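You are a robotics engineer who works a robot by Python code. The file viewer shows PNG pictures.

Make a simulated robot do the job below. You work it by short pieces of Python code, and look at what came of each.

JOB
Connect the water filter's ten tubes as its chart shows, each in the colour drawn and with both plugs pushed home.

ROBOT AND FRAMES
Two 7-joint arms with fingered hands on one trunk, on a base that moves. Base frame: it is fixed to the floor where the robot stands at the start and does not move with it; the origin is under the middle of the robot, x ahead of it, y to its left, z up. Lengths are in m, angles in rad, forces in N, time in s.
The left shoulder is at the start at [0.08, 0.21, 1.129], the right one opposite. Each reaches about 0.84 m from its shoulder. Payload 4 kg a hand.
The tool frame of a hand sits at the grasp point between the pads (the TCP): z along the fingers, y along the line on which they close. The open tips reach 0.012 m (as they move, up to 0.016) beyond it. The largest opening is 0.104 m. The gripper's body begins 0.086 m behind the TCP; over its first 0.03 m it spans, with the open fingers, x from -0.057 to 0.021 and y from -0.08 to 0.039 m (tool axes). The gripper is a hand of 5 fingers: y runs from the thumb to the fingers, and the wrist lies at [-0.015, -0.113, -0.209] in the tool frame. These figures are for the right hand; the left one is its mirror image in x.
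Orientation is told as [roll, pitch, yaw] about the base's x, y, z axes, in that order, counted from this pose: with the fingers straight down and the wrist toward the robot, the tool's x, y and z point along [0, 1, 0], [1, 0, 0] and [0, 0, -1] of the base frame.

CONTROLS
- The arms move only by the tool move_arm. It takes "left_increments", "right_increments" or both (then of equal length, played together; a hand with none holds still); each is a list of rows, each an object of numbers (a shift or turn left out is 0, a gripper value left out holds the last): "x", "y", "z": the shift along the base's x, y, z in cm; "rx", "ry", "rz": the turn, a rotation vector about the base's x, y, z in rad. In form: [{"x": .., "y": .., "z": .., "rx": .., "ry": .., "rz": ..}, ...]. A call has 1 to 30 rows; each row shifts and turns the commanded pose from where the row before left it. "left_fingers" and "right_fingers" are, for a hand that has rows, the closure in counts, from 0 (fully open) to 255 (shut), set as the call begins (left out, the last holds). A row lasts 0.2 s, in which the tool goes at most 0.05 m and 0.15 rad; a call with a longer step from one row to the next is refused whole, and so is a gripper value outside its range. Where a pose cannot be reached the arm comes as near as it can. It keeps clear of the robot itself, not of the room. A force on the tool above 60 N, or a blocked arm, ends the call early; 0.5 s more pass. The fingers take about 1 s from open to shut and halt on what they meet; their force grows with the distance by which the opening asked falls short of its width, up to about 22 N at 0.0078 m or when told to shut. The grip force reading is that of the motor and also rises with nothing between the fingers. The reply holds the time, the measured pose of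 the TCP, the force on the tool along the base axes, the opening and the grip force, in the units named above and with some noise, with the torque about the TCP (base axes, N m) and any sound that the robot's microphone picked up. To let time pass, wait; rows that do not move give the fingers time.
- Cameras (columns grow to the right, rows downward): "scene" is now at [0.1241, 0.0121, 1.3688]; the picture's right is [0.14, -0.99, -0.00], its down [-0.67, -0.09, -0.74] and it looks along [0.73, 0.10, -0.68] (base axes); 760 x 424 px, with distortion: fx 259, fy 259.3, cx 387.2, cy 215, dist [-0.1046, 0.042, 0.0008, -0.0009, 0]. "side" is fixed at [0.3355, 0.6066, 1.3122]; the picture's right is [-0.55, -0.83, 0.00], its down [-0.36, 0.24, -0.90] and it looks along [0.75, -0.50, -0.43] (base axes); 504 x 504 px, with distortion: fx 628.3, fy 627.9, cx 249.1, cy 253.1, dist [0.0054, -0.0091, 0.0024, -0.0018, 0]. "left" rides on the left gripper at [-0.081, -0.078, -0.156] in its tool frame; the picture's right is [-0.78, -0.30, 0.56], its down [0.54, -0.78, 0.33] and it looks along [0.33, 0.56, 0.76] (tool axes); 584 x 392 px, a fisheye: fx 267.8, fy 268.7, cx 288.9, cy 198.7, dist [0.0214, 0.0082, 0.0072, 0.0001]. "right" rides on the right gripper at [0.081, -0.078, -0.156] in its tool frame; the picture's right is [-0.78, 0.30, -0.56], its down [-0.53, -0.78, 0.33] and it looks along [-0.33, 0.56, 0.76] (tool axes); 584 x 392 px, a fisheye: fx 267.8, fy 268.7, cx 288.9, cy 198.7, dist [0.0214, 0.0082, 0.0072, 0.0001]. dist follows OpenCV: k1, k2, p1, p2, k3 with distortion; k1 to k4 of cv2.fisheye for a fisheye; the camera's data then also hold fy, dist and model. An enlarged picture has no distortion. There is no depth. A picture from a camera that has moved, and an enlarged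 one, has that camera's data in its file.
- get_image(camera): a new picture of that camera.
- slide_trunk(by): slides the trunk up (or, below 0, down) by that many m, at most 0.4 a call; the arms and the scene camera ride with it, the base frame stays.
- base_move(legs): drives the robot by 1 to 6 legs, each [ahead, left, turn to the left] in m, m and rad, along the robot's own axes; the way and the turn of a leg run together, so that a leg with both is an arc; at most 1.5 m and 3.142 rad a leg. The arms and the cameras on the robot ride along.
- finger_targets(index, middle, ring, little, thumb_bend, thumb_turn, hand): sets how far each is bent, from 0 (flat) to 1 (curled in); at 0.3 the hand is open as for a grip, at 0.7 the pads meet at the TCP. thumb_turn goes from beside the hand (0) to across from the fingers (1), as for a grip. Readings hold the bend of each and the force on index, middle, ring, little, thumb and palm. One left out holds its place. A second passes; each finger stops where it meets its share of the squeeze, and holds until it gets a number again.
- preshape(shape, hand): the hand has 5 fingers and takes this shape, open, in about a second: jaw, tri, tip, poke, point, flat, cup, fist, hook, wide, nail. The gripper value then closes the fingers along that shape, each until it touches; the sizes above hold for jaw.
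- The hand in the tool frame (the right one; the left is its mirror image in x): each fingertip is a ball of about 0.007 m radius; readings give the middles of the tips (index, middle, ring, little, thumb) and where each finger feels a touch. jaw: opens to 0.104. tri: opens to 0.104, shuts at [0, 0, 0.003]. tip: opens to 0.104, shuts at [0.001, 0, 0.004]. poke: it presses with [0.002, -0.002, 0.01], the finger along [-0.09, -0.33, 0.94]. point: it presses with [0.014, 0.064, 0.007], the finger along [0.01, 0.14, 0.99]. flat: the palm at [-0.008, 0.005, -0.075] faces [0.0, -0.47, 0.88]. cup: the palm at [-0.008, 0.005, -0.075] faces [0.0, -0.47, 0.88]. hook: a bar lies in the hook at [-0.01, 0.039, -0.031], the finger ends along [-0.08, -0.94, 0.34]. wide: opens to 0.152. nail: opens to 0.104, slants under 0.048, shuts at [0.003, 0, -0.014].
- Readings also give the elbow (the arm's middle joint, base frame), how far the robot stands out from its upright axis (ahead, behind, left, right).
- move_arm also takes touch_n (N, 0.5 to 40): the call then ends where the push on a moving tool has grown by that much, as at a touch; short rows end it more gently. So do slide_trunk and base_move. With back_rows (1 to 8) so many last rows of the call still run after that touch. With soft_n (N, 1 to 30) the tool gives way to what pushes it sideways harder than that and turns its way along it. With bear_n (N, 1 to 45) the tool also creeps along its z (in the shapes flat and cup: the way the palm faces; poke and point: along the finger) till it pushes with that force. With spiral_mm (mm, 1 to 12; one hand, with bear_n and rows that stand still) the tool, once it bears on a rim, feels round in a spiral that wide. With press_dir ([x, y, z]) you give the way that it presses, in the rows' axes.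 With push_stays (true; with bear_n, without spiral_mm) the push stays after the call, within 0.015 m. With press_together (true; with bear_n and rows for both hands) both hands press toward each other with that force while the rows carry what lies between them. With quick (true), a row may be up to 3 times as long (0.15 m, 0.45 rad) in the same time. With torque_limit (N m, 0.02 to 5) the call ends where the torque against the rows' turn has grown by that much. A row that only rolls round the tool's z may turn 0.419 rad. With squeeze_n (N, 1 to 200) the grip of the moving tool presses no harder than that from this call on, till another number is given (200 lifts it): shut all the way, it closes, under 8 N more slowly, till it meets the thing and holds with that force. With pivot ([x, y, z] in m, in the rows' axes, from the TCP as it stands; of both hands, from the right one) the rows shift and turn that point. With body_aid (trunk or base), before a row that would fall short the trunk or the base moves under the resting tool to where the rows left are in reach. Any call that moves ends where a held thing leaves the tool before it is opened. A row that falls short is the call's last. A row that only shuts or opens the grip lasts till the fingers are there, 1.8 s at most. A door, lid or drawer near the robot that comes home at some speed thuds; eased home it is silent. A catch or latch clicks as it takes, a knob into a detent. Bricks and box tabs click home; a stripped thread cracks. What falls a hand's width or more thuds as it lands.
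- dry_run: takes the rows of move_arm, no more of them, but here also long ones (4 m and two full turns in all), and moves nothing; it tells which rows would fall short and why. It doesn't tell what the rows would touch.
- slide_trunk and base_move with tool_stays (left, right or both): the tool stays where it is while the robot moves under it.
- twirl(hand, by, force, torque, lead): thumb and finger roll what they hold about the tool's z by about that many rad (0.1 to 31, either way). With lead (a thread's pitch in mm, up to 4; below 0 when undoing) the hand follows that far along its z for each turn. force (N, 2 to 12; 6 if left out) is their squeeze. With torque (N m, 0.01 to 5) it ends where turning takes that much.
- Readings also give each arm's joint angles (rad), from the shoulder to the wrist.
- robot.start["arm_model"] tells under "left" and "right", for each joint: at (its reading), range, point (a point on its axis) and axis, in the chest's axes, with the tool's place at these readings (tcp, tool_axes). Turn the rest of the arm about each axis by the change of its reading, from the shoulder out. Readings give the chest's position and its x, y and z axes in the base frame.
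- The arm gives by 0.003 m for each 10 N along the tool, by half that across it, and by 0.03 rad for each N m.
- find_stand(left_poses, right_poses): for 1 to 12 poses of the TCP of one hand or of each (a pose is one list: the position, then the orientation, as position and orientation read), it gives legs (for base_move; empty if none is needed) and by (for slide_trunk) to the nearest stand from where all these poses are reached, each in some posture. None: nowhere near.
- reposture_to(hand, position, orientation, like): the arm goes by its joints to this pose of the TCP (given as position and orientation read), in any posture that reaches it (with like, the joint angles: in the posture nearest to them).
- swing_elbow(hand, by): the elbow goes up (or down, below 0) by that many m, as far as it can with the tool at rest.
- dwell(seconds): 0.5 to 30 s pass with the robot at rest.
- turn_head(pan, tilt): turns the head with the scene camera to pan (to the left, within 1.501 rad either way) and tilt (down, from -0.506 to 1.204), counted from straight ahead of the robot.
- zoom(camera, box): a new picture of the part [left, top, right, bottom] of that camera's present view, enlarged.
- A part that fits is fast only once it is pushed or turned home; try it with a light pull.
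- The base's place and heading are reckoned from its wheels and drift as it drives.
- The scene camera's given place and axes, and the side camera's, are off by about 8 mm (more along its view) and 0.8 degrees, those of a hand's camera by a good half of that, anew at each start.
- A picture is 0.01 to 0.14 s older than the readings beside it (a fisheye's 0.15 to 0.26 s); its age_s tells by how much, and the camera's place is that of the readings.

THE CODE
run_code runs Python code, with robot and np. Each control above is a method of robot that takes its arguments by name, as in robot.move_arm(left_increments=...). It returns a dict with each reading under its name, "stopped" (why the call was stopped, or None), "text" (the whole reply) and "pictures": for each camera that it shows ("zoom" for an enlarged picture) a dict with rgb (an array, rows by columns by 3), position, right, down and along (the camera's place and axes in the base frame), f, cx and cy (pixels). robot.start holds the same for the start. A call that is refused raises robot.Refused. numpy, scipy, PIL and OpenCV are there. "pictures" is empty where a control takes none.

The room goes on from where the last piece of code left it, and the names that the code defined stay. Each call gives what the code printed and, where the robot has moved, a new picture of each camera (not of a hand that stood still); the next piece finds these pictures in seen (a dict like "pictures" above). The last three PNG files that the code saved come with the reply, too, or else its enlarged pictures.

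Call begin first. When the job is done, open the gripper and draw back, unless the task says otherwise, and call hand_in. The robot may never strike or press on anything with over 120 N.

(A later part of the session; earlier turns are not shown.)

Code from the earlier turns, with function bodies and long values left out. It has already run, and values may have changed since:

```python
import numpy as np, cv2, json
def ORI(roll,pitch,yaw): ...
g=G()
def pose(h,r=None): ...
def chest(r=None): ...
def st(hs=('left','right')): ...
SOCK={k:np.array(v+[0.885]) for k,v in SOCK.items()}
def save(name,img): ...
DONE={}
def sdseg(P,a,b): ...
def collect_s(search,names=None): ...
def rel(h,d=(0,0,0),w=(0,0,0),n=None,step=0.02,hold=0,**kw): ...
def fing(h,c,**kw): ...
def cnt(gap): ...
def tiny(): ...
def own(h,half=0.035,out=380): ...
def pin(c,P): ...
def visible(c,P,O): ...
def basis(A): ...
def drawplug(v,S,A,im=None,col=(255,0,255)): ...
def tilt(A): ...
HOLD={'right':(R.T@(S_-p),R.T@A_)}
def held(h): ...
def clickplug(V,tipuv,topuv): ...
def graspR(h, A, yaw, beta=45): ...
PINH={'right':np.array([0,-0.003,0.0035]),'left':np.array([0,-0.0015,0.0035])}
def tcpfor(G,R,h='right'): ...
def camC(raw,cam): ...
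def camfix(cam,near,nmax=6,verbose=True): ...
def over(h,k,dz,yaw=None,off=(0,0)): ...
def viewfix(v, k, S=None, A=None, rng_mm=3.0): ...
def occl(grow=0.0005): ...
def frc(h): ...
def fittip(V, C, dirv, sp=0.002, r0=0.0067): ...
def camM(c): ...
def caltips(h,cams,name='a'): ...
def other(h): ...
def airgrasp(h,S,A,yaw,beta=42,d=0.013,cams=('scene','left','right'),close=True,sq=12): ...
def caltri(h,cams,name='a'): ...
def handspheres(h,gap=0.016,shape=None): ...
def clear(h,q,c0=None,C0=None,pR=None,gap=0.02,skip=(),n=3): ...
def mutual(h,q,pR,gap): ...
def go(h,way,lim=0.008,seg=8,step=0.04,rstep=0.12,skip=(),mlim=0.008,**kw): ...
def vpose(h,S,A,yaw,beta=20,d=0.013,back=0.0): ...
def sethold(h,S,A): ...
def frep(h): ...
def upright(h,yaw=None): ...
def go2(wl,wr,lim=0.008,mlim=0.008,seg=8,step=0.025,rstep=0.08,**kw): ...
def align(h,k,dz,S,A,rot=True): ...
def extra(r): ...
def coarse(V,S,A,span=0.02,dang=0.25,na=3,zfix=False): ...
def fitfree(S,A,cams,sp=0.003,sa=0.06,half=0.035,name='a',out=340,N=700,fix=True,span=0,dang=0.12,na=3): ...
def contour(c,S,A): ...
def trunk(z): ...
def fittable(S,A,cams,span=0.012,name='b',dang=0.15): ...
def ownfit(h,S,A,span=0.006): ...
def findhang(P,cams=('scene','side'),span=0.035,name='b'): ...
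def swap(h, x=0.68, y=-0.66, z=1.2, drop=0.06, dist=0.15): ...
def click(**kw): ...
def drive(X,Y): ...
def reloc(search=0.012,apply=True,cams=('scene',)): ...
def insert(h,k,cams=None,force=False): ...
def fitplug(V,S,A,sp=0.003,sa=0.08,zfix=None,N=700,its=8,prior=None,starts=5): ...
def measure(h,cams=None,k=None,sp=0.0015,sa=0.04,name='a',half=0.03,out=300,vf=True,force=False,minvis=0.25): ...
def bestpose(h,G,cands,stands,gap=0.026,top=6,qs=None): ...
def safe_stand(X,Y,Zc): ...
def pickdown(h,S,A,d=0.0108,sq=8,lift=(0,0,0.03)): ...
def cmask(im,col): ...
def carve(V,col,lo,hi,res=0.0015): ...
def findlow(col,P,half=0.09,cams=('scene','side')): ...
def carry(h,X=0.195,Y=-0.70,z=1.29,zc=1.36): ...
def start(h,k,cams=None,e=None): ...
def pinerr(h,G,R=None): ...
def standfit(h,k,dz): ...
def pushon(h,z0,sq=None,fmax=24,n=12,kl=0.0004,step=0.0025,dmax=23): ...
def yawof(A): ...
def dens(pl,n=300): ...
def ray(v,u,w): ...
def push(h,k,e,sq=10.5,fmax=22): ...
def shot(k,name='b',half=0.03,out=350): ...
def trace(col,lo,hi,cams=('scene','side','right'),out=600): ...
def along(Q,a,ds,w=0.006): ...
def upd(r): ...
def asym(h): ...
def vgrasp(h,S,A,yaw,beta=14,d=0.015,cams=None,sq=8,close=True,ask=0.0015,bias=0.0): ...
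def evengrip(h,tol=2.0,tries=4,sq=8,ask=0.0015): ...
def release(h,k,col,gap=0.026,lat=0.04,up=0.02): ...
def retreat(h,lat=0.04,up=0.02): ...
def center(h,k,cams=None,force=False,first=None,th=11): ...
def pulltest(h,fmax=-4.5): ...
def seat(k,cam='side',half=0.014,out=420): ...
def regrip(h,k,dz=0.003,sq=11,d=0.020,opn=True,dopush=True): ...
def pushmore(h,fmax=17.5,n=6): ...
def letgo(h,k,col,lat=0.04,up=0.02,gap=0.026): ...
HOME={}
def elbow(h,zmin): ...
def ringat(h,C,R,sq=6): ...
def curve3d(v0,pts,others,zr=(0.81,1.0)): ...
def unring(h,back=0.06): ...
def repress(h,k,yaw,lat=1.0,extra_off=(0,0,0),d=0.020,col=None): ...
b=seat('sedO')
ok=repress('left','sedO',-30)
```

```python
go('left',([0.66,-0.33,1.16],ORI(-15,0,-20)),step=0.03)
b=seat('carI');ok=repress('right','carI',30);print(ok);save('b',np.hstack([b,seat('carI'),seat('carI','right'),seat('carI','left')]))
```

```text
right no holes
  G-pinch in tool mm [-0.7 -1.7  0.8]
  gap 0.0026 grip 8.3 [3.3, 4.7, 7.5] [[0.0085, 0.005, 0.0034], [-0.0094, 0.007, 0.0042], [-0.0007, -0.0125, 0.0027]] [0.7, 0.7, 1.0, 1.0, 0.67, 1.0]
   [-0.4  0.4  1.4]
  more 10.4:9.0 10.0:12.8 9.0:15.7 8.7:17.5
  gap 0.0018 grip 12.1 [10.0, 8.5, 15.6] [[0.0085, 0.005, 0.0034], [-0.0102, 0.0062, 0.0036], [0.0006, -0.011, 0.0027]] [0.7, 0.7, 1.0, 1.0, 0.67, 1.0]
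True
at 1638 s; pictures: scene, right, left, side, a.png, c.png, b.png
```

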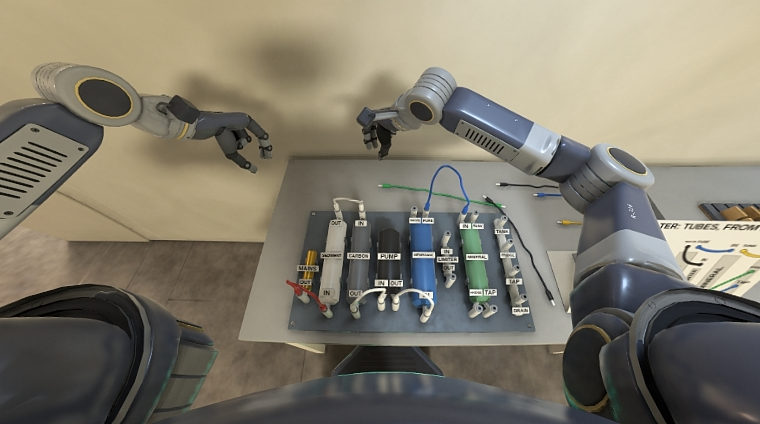

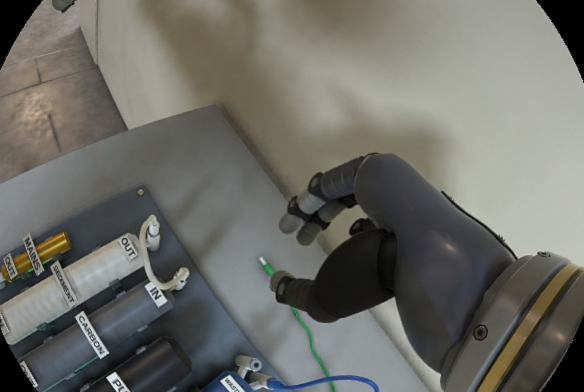

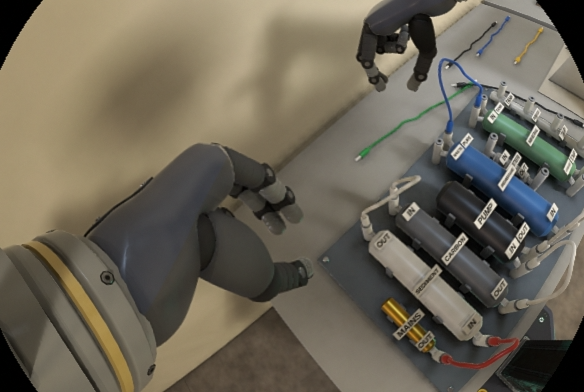

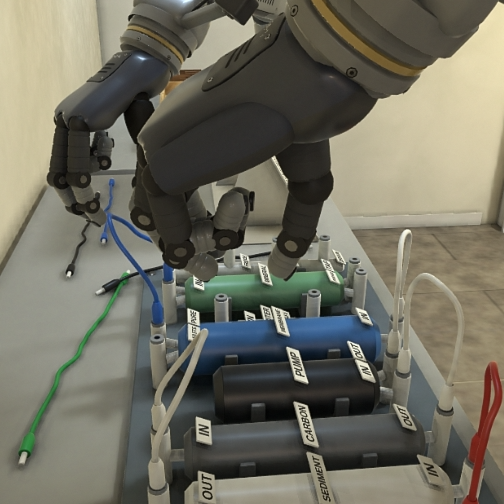

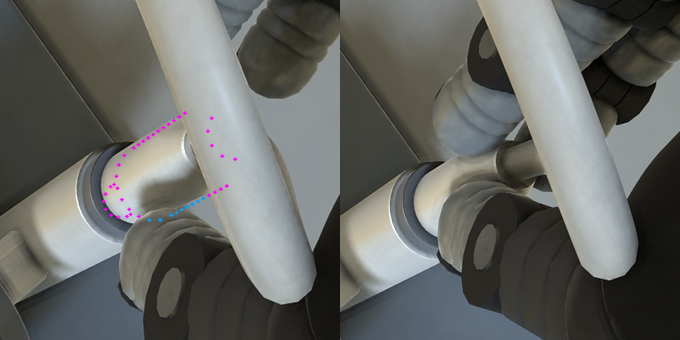

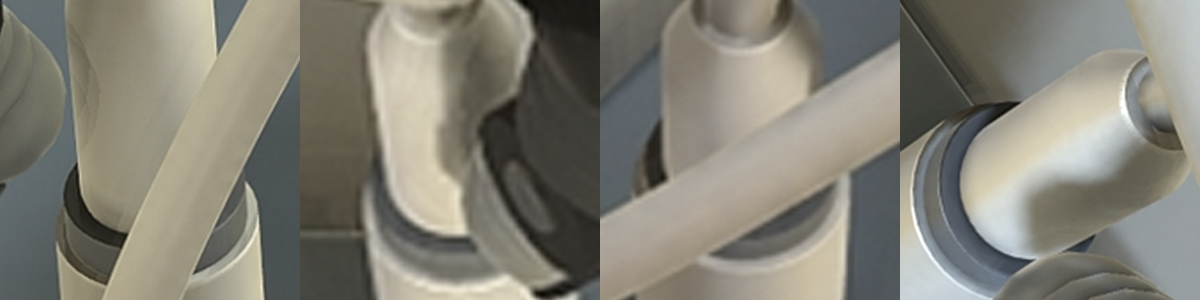

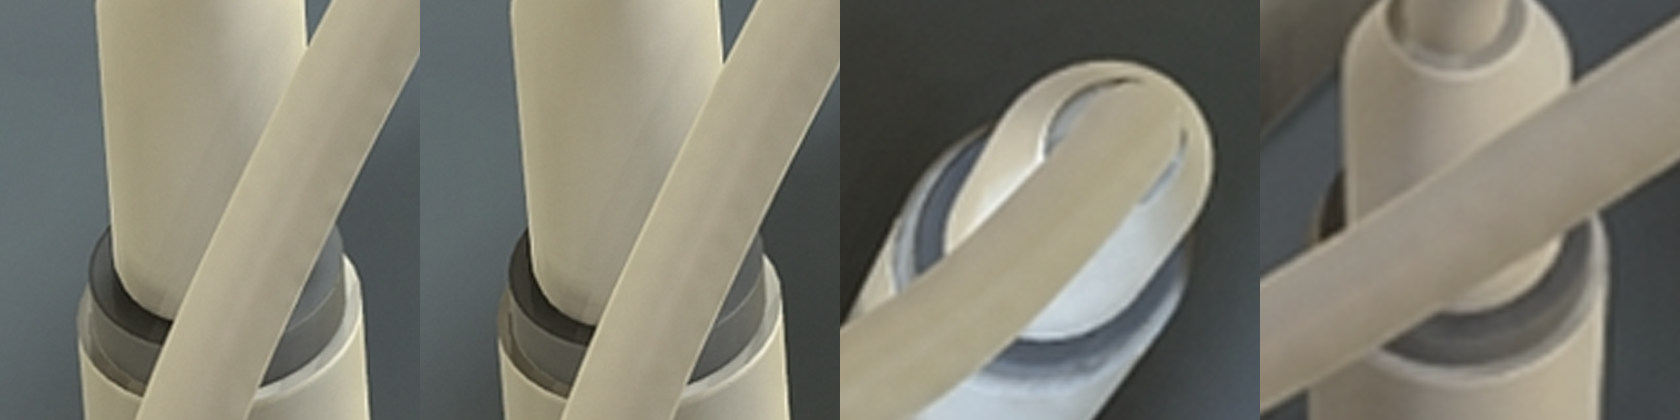

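```python
import inspect
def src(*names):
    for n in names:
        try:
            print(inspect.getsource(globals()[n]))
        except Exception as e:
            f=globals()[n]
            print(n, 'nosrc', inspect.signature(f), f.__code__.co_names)
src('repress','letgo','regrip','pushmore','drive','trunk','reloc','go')
print(st('left'),st('right'))
```

```text
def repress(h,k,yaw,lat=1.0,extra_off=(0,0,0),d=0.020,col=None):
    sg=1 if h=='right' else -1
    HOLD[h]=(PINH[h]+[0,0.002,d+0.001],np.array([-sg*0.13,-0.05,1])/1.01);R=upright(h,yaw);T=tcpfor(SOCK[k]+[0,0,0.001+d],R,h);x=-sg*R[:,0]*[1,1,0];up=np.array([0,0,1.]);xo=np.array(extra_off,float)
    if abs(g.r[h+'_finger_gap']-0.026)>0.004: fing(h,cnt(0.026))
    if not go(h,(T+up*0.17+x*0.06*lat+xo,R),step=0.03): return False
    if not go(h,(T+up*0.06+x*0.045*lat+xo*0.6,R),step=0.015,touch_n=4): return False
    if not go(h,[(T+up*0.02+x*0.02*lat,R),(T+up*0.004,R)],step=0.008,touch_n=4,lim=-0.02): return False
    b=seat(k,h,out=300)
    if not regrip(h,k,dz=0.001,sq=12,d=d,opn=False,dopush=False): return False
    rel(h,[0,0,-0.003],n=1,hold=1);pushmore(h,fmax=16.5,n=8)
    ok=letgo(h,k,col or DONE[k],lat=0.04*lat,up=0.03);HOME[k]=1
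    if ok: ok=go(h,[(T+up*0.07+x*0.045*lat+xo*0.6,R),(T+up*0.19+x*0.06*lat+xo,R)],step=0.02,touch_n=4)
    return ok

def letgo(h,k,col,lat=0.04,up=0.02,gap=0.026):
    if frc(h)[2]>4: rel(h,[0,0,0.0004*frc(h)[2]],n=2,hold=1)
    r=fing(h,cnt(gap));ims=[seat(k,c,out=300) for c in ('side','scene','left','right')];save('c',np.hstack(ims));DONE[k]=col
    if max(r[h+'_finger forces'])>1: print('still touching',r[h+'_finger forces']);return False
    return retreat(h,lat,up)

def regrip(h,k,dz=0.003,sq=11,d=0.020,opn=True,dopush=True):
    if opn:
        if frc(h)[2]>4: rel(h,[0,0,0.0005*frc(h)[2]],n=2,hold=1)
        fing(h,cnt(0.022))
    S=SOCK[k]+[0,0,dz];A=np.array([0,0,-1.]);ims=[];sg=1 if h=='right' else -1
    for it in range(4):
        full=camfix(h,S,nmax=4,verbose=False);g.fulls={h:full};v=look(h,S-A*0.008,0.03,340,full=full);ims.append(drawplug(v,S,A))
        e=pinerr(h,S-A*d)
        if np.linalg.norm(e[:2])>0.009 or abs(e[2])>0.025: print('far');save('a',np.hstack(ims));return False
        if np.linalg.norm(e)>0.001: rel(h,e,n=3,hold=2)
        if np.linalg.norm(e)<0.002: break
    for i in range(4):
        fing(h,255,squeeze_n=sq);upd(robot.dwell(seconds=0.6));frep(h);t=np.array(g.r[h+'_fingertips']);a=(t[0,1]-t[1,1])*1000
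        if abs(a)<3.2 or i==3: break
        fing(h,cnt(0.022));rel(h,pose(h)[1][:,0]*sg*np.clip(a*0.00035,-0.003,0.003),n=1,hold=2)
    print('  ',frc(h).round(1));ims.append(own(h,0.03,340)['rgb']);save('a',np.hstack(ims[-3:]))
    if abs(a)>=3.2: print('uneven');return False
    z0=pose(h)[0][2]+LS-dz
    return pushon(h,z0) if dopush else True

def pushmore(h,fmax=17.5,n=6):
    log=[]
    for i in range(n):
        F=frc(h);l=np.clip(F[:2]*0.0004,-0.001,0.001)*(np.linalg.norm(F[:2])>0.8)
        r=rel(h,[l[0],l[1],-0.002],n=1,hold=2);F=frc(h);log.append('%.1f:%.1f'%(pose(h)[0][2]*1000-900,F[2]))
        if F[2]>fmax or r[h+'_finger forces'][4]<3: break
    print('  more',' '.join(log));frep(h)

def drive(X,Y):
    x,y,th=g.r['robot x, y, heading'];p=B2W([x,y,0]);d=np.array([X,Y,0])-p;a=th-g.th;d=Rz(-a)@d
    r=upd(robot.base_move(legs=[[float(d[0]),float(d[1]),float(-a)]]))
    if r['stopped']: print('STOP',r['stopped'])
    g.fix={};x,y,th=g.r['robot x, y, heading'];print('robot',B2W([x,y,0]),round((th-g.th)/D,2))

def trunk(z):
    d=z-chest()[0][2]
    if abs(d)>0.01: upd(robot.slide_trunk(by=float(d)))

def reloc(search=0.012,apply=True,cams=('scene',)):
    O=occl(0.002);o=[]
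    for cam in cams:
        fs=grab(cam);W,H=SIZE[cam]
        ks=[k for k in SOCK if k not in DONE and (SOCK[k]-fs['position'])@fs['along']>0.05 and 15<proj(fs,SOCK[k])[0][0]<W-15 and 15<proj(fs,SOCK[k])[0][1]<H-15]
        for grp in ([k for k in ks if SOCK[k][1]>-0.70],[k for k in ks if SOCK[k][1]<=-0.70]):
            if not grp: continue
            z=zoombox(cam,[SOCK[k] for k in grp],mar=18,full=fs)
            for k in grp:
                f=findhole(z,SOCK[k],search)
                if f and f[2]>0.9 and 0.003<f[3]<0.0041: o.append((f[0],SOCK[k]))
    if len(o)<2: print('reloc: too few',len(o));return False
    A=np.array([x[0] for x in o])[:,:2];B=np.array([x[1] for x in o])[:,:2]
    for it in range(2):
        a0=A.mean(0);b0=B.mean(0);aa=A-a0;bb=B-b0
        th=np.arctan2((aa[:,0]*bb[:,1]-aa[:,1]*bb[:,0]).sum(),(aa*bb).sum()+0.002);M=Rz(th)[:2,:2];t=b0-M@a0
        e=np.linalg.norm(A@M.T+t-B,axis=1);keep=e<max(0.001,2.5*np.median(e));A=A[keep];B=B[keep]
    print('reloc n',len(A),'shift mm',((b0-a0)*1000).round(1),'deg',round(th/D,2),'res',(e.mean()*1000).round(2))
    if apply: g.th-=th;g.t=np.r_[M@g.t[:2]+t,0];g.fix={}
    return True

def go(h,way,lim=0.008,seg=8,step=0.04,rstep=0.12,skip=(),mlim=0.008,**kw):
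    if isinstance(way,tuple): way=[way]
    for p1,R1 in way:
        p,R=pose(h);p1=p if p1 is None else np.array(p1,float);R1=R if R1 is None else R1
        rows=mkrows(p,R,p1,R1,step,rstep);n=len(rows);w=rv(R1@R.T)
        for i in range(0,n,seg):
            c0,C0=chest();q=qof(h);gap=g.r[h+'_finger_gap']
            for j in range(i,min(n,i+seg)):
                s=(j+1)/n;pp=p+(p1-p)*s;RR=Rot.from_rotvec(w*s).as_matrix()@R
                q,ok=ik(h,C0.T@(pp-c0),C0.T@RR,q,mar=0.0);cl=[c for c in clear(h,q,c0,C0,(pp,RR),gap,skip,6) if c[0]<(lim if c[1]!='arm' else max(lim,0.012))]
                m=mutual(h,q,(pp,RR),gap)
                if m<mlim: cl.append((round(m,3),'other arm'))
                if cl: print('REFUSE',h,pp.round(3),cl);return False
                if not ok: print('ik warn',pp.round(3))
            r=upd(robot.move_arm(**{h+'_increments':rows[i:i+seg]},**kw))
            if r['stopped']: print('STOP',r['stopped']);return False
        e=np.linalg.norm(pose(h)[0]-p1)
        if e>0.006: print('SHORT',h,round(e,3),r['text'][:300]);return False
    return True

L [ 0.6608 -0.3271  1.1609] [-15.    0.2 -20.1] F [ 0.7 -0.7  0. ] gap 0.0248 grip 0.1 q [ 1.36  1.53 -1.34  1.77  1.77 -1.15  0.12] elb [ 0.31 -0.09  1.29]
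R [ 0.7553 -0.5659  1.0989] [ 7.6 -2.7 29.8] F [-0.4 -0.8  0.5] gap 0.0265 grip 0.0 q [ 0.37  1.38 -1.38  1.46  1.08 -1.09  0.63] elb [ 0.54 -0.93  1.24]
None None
at 1638 s; pictures: none, as the robot has not moved
```

```python
ok=go('right',([0.72,-0.66,1.18],ORI(10,0,20)),step=0.03)
print(ok,safe_stand(0.03,-0.47,1.31))
if ok and safe_stand(0.03,-0.47,1.31):
    drive(0.03,-0.596);drive(0.03,-0.47);reloc(0.016)
st('left');st('right')
```

```text
True True
robot [ 0.0327 -0.6027  0.    ] -0.2
robot [ 0.0256 -0.4628  0.    ] 0.25
reloc n 10 shift mm [0.8 0.2] deg 0.06 res 0.25
L [ 0.495  -0.1908  1.1602] [-15.1   0.2 -20.1] F [0.1 0.9 0. ] gap 0.0248 grip 0.0 q [ 1.36  1.53 -1.33  1.77  1.77 -1.15  0.12] elb [0.15 0.04 1.29]
R [ 0.5535 -0.5245  1.1763] [ 9.7 -0.2 20.2] F [ 0.9 -0.1  0.5] gap 0.0265 grip 0.0 q [ 0.64  1.5  -1.23  1.7   1.25 -1.31  0.73] elb [ 0.34 -0.87  1.28]
at 1643 s; pictures: scene, right, left, side, 4365_zoom.png, 4366_zoom.png
```

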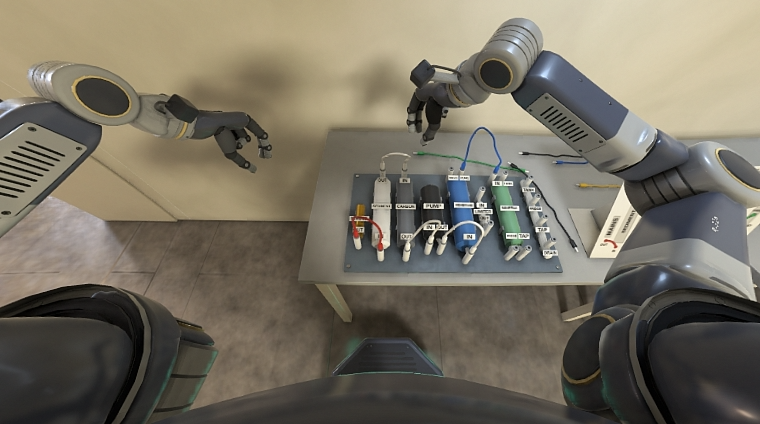

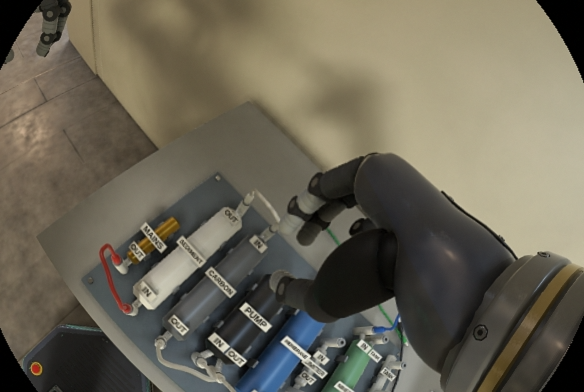

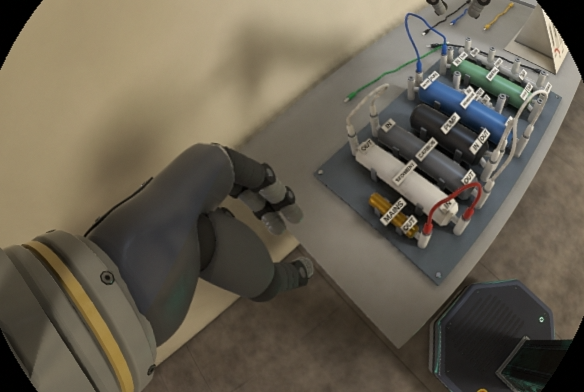

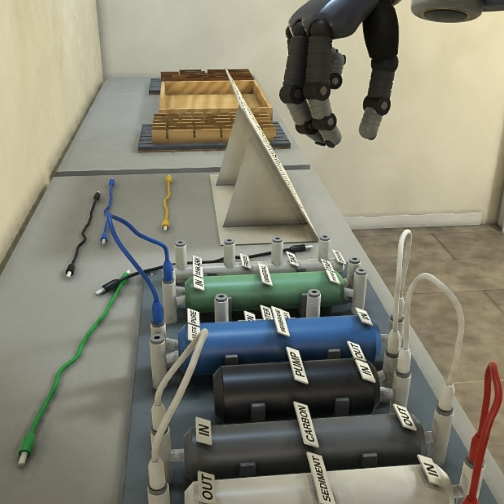

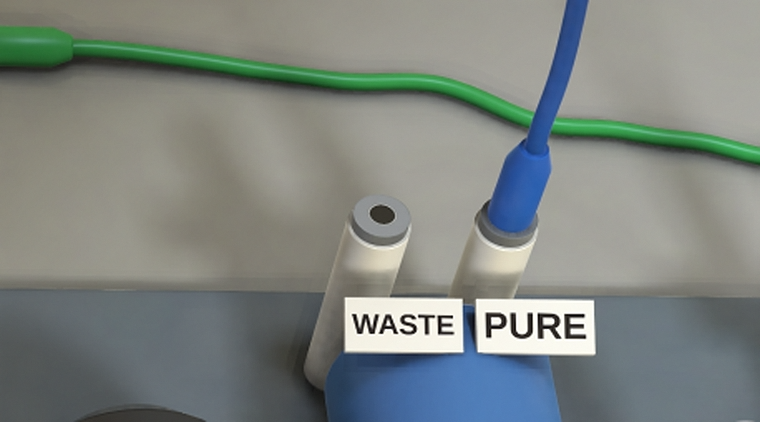

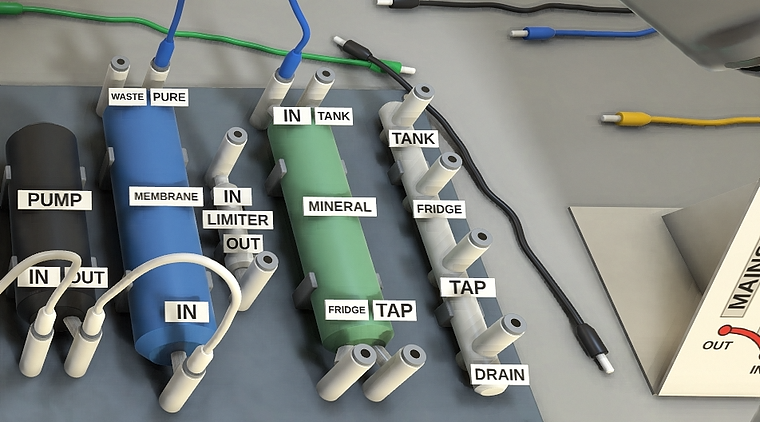

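```python
save('b',np.hstack([seat(k,'scene',out=250) for k in ('mainO','sedI','carO','pumI','pumO','memI')]))
ok=repress('left','mainO',-30);print(ok)
```

```text
G-pinch in tool mm [0.6 0.4 4.2]
  G-pinch in tool mm [-0.1  0.   0.6]
  gap 0.0035 grip 12.1 [6.5, 7.9, 12.7] [[-0.0096, 0.0104, 0.0039], [0.0082, 0.0073, 0.0044], [-0.0007, -0.0101, 0.0029]] [0.68, 0.69, 1.0, 1.0, 0.69, 1.0]
   [-1.7  1.2  0.3]
  more 5.9:8.1 5.4:12.0 6.4:14.5 3.6:15.1 4.2:16.1 1.6:16.8
  gap 0.0037 grip 11.7 [8.2, 9.5, 14.1] [[-0.0096, 0.0104, 0.0039], [0.0093, 0.0087, 0.0035], [0.0001, -0.0092, 0.0023]] [0.67, 0.7, 1.0, 1.0, 0.69, 1.0]
True
at 1675 s; pictures: scene, left, side, b.png, a.png, c.png
```

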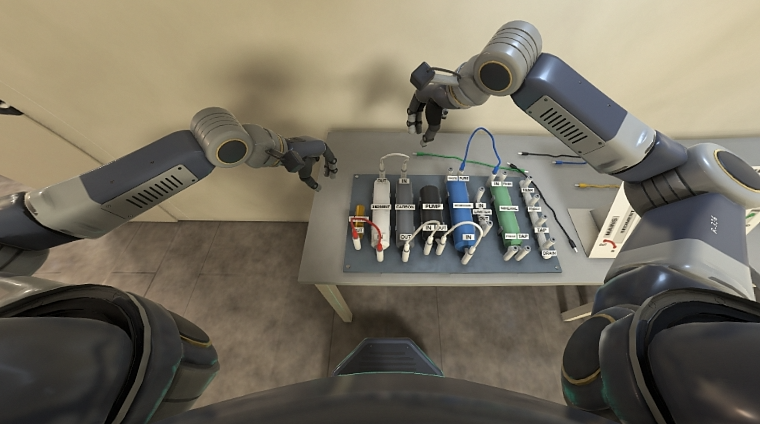

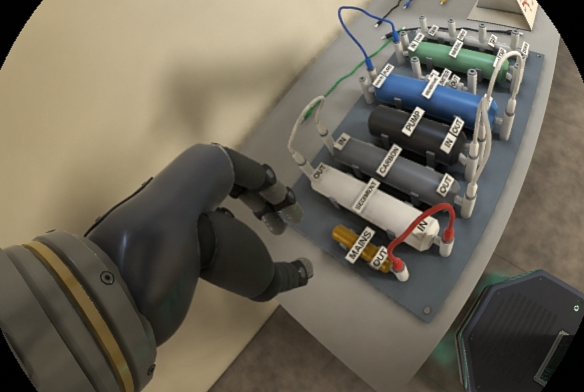

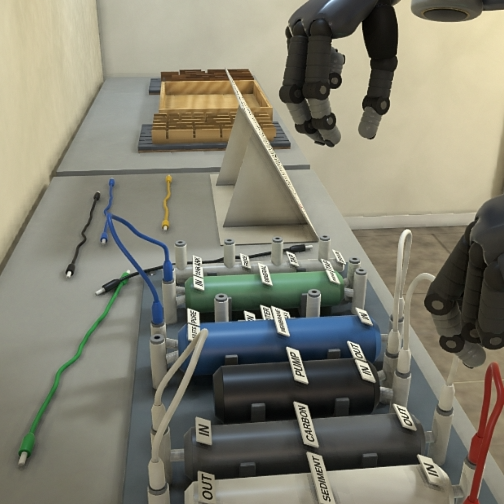

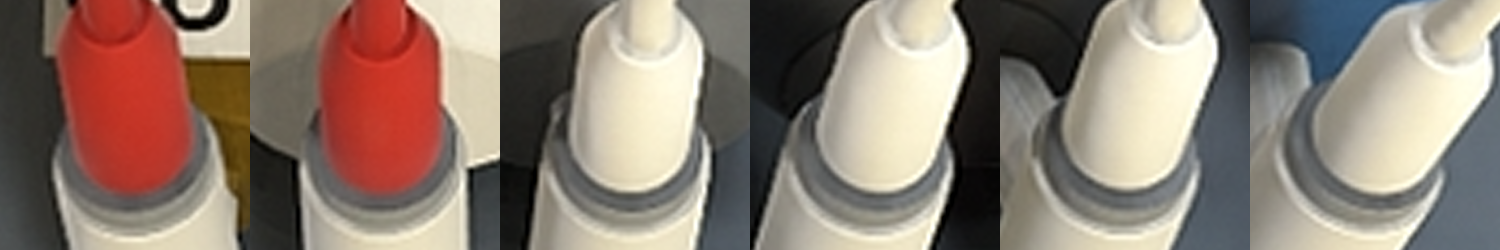

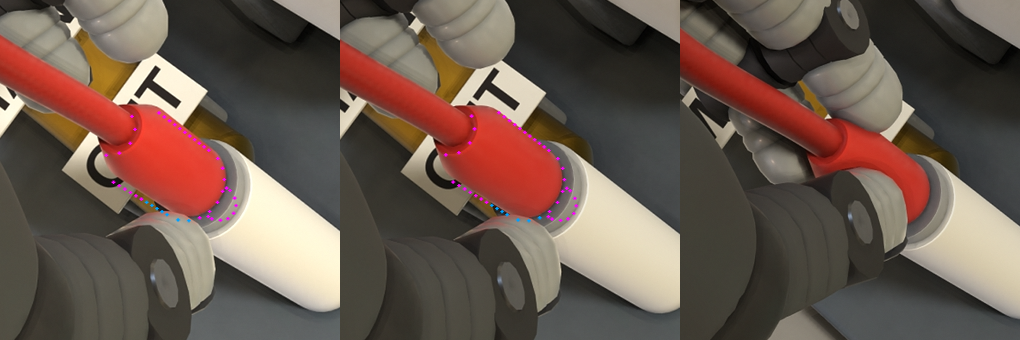

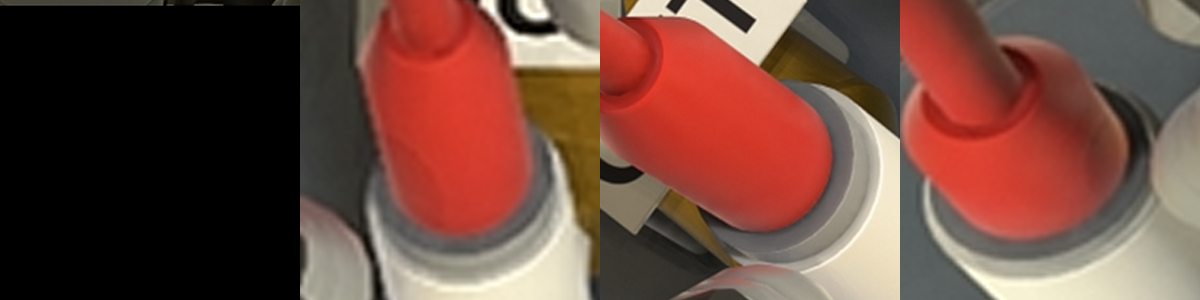

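```python
ok=go('left',([0.50,-0.20,1.14],ORI(-15,0,-20)))
if ok: ok=repress('right','sedI',28,lat=0.5,extra_off=(0.01,0,0));print(ok)
```

```text
right no holes
  G-pinch in tool mm [-2.2  0.   0.3]
right no holes
  G-pinch in tool mm [3. 0. 1.]
right no holes
  G-pinch in tool mm [-0.5  0.5  0.1]
  gap 0.0032 grip 12.0 [4.3, 4.9, 11.6] [[0.0086, 0.0053, 0.0036], [-0.0099, 0.0073, 0.0045], [0.0001, -0.0118, 0.0026]] [0.7, 0.7, 1.0, 1.0, 0.68, 1.0]
   [-2.  -1.3  0.4]
  more 6.7:8.6 6.8:10.1 5.3:12.8 4.4:14.7 2.8:15.5 0.7:15.6 -0.3:15.8 -2.4:15.4
  gap 0.0056 grip 11.7 [7.5, 10.6, 13.5] [[0.0093, 0.0084, 0.0038], [-0.0099, 0.0073, 0.0045], [-0.0011, -0.0101, 0.002]] [0.69, 0.7, 1.0, 1.0, 0.67, 1.0]
True
at 1709 s; pictures: scene, right, left, side, a.png, c.png
```

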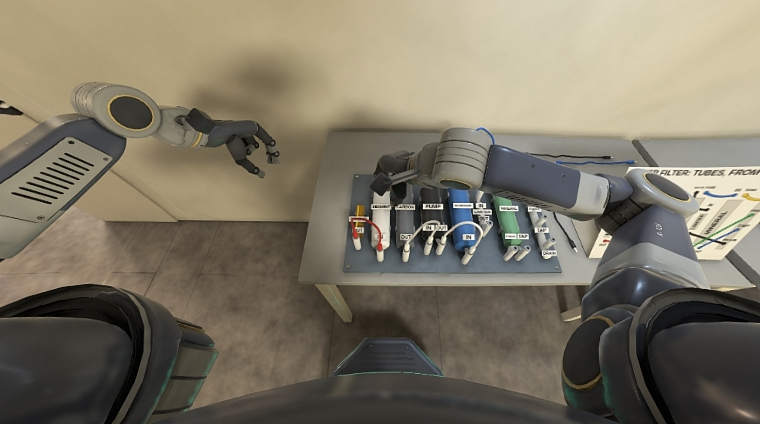

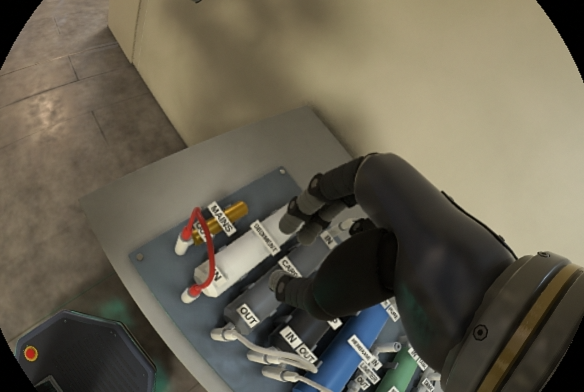

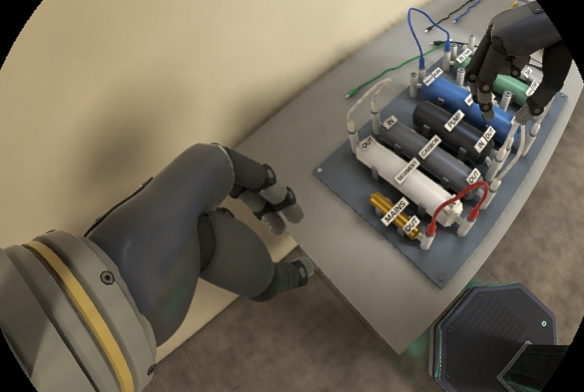

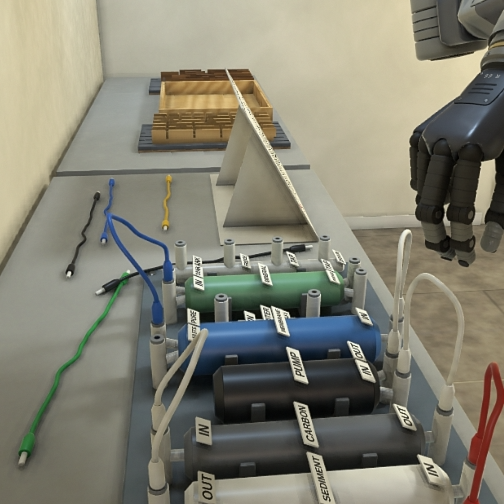

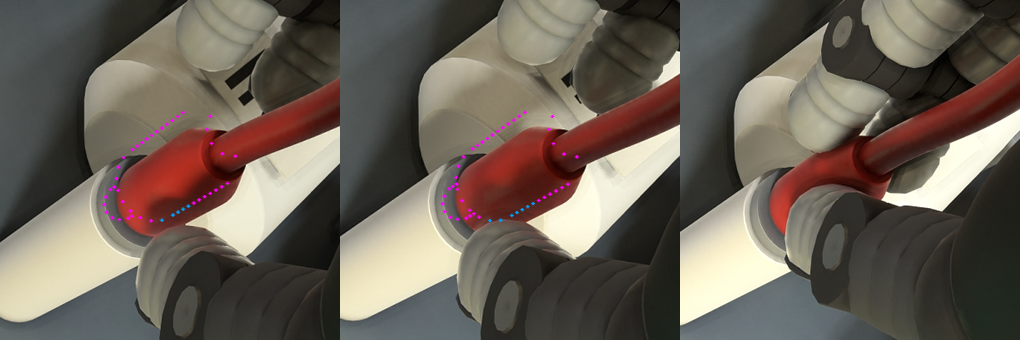

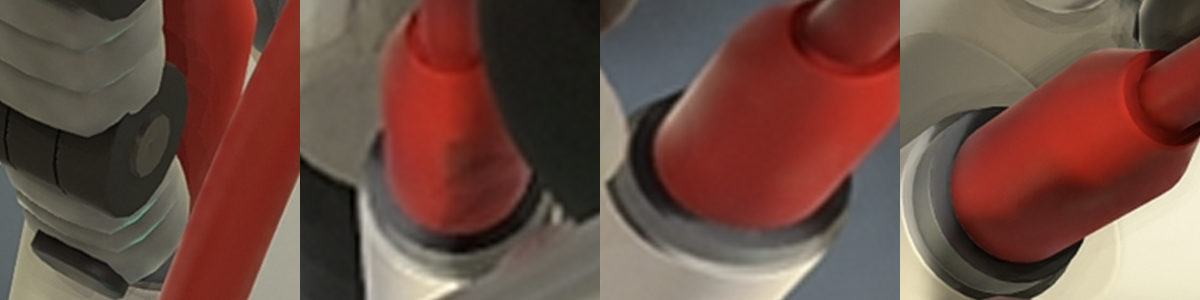

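```python
ok=go('right',([0.52,-0.70,1.14],ORI(10,0,20)),step=0.03)
save('b',np.hstack([seat(k,'scene',out=250) for k in ('mainO','sedI','carO','pumI','pumO','memI')]))
if ok: ok=repress('left','carO',-30,lat=0.5,extra_off=(0.01,0,0));print(ok)
```

```text
G-pinch in tool mm [0.6 2.3 4.7]
  G-pinch in tool mm [ 0.5 -0.6 -0.7]
  gap 0.0033 grip 12.1 [6.0, 4.4, 11.6] [[-0.0079, 0.0078, 0.0033], [0.0108, 0.0087, 0.0026], [0.0001, -0.011, 0.0036]] [0.69, 0.7, 1.0, 1.0, 0.68, 1.0]
   [-2.  -0.1  0.2]
  more 5.9:8.7 5.0:9.7 4.0:13.2 4.0:15.8 3.1:16.2 1.2:16.6
  gap 0.004 grip 12.6 [9.2, 9.1, 14.3] [[-0.009, 0.0068, 0.0048], [0.009, 0.0082, 0.0046], [0.0009, -0.0103, 0.002]] [0.7, 0.7, 1.0, 1.0, 0.67, 1.0]
True
at 1747 s; pictures: scene, right, left, side, b.png, a.png, c.png
```

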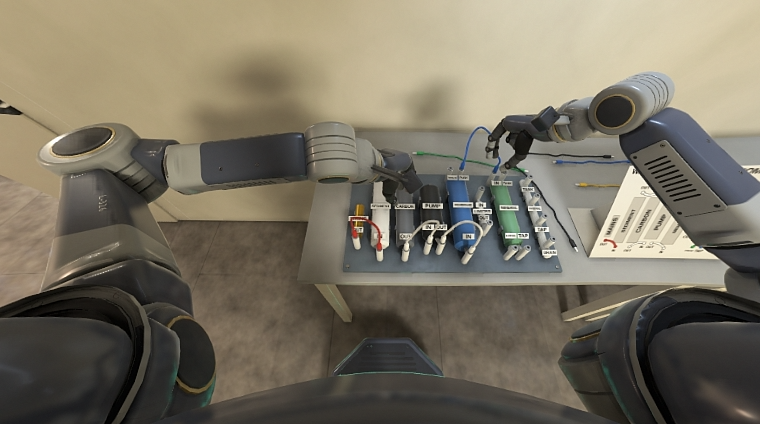

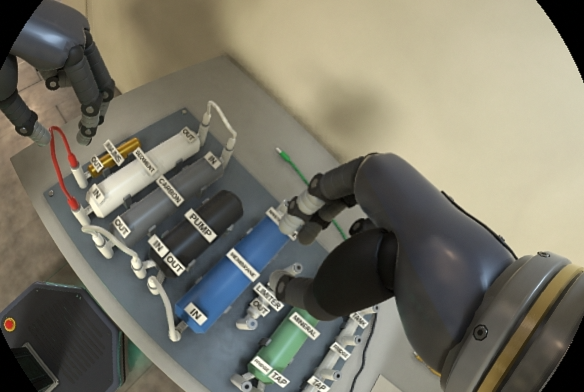

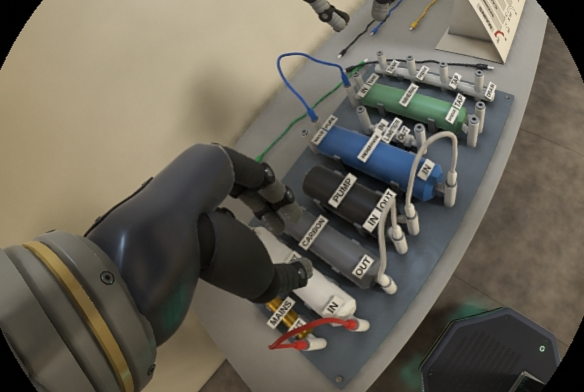

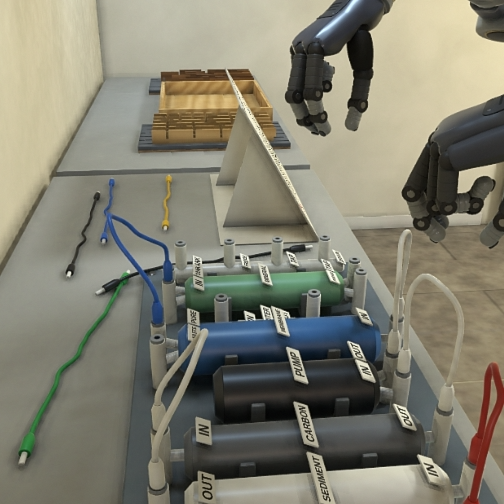

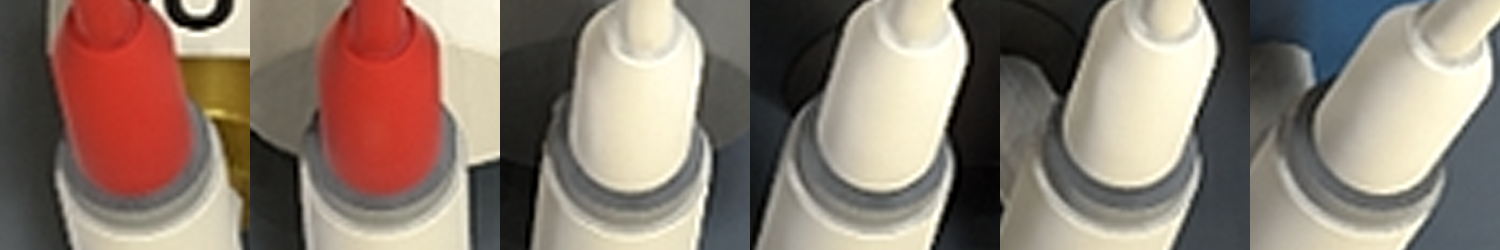

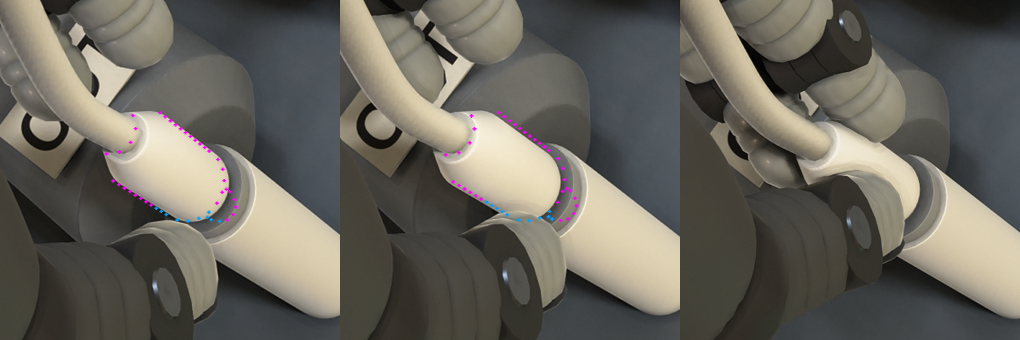

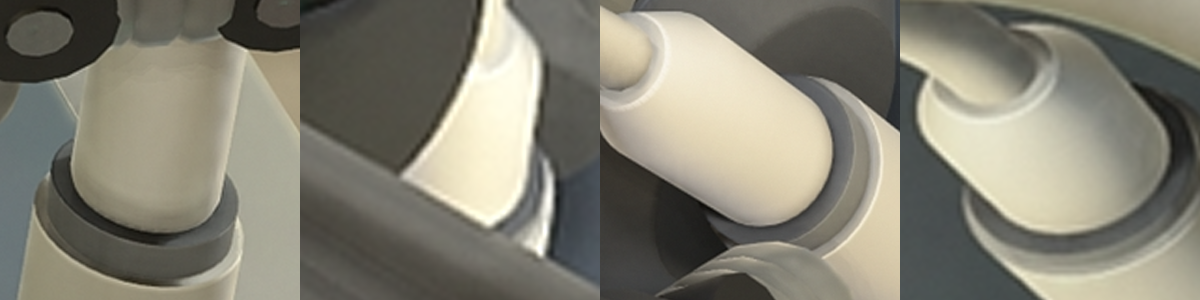

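```python
ok=go('left',([0.50,-0.25,1.14],ORI(-15,0,-20)))
if ok and safe_stand(0.03,-0.61,1.31):
    drive(0.03,-0.61);reloc(0.016)
    save('b',np.hstack([seat(k,c,out=250) for c in ('side',) for k in ('sedO','carI','carO','pumI','pumO','memI')]))
    ok=repress('right','memI',28,lat=0.8);print(ok)
```

```text
robot [ 0.0266 -0.6126  0.    ] -0.2
reloc n 10 shift mm [0.3 0.2] deg 0.01 res 0.25
  G-pinch in tool mm [-0.8 -1.4  3.3]
  G-pinch in tool mm [-0.4 -0.3 -0.1]
  gap 0.0043 grip 8.5 [3.6, 5.2, 8.2] [[0.0094, 0.0046, 0.0043], [-0.0078, 0.009, 0.0043], [0.0004, -0.0123, 0.0039]] [0.7, 0.69, 1.0, 1.0, 0.66, 1.0]
  gap 0.0026 grip 8.1 [4.0, 8.2, 9.0] [[0.0088, 0.0071, 0.0039], [-0.0084, 0.0069, 0.004], [0.0004, -0.0123, 0.0024]] [0.7, 0.69, 1.0, 1.0, 0.67, 1.0]
   [-0.2 -0.8 -0.2]
  more 6.9:6.9 6.1:10.4 5.6:12.7 4.4:15.0 4.2:16.4 2.2:16.9
  gap 0.0026 grip 11.9 [8.0, 10.3, 14.9] [[0.0088, 0.0071, 0.0039], [-0.0071, 0.007, 0.0038], [-0.0002, -0.011, 0.0023]] [0.7, 0.7, 1.0, 1.0, 0.67, 1.0]
True
at 1788 s; pictures: scene, right, left, side, b.png, a.png, c.png
```

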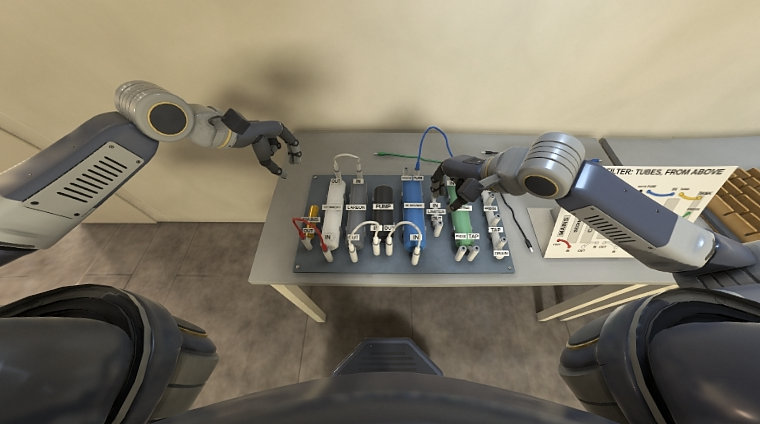

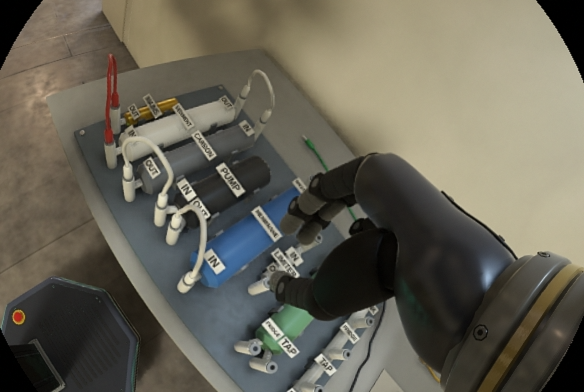

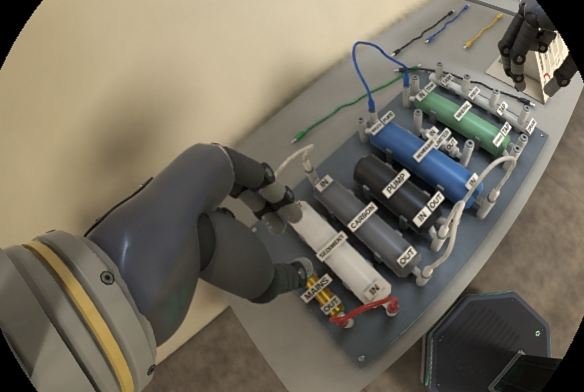

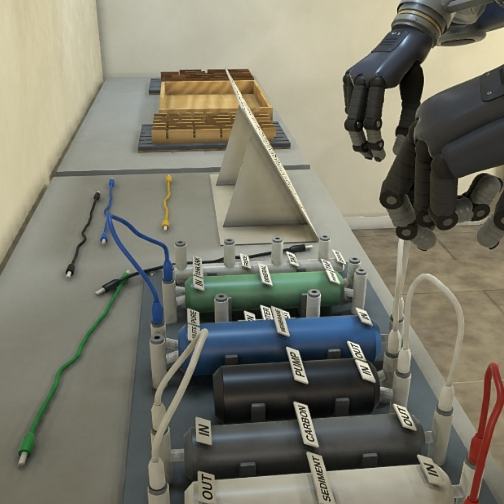

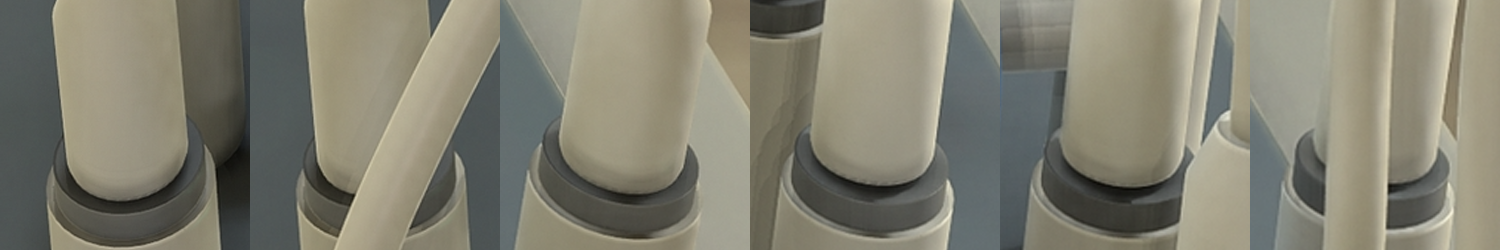

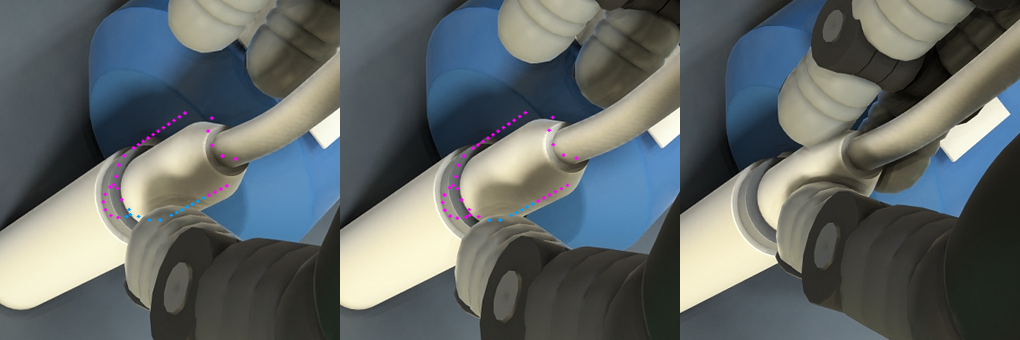

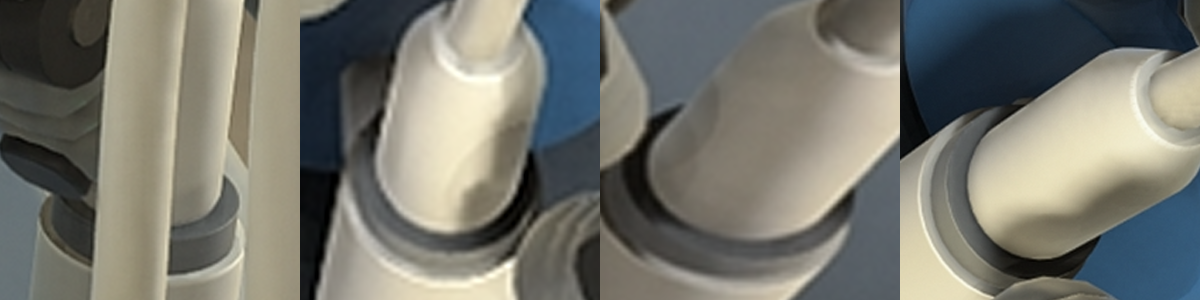

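```python
ok=repress('right','pumI',42,lat=0.5,extra_off=(0.03,0.02,0));print(ok)
```

```text
right no holes
  G-pinch in tool mm [-1.6 -1.3  3.4]
right no holes
  G-pinch in tool mm [ 0.5  2.2 -0.2]
right no holes
  G-pinch in tool mm [-1.5 -1.2 -1. ]
right no holes
  G-pinch in tool mm [-0.3 -0.8  0.3]
  gap 0.0059 grip 9.2 [4.5, 3.7, 7.0] [[0.0097, 0.006, 0.0043], [-0.0077, 0.006, 0.0031], [0.0013, -0.0122, 0.0023]] [0.7, 0.7, 1.0, 1.0, 0.65, 1.0]
   [ 0.4 -0.5  0.8]
  more 7.8:6.6 6.2:9.6 5.8:11.9 5.6:13.8 3.9:15.6 3.1:15.5 1.8:15.7 -1.9:14.2
  gap 0.0055 grip 12.3 [8.1, 8.4, 12.5] [[0.0085, 0.0054, 0.004], [-0.009, 0.0059, 0.0037], [0.0011, -0.0125, 0.0026]] [0.7, 0.71, 1.0, 1.0, 0.65, 1.0]
True
at 1823 s; pictures: scene, right, side, a.png, c.png
```

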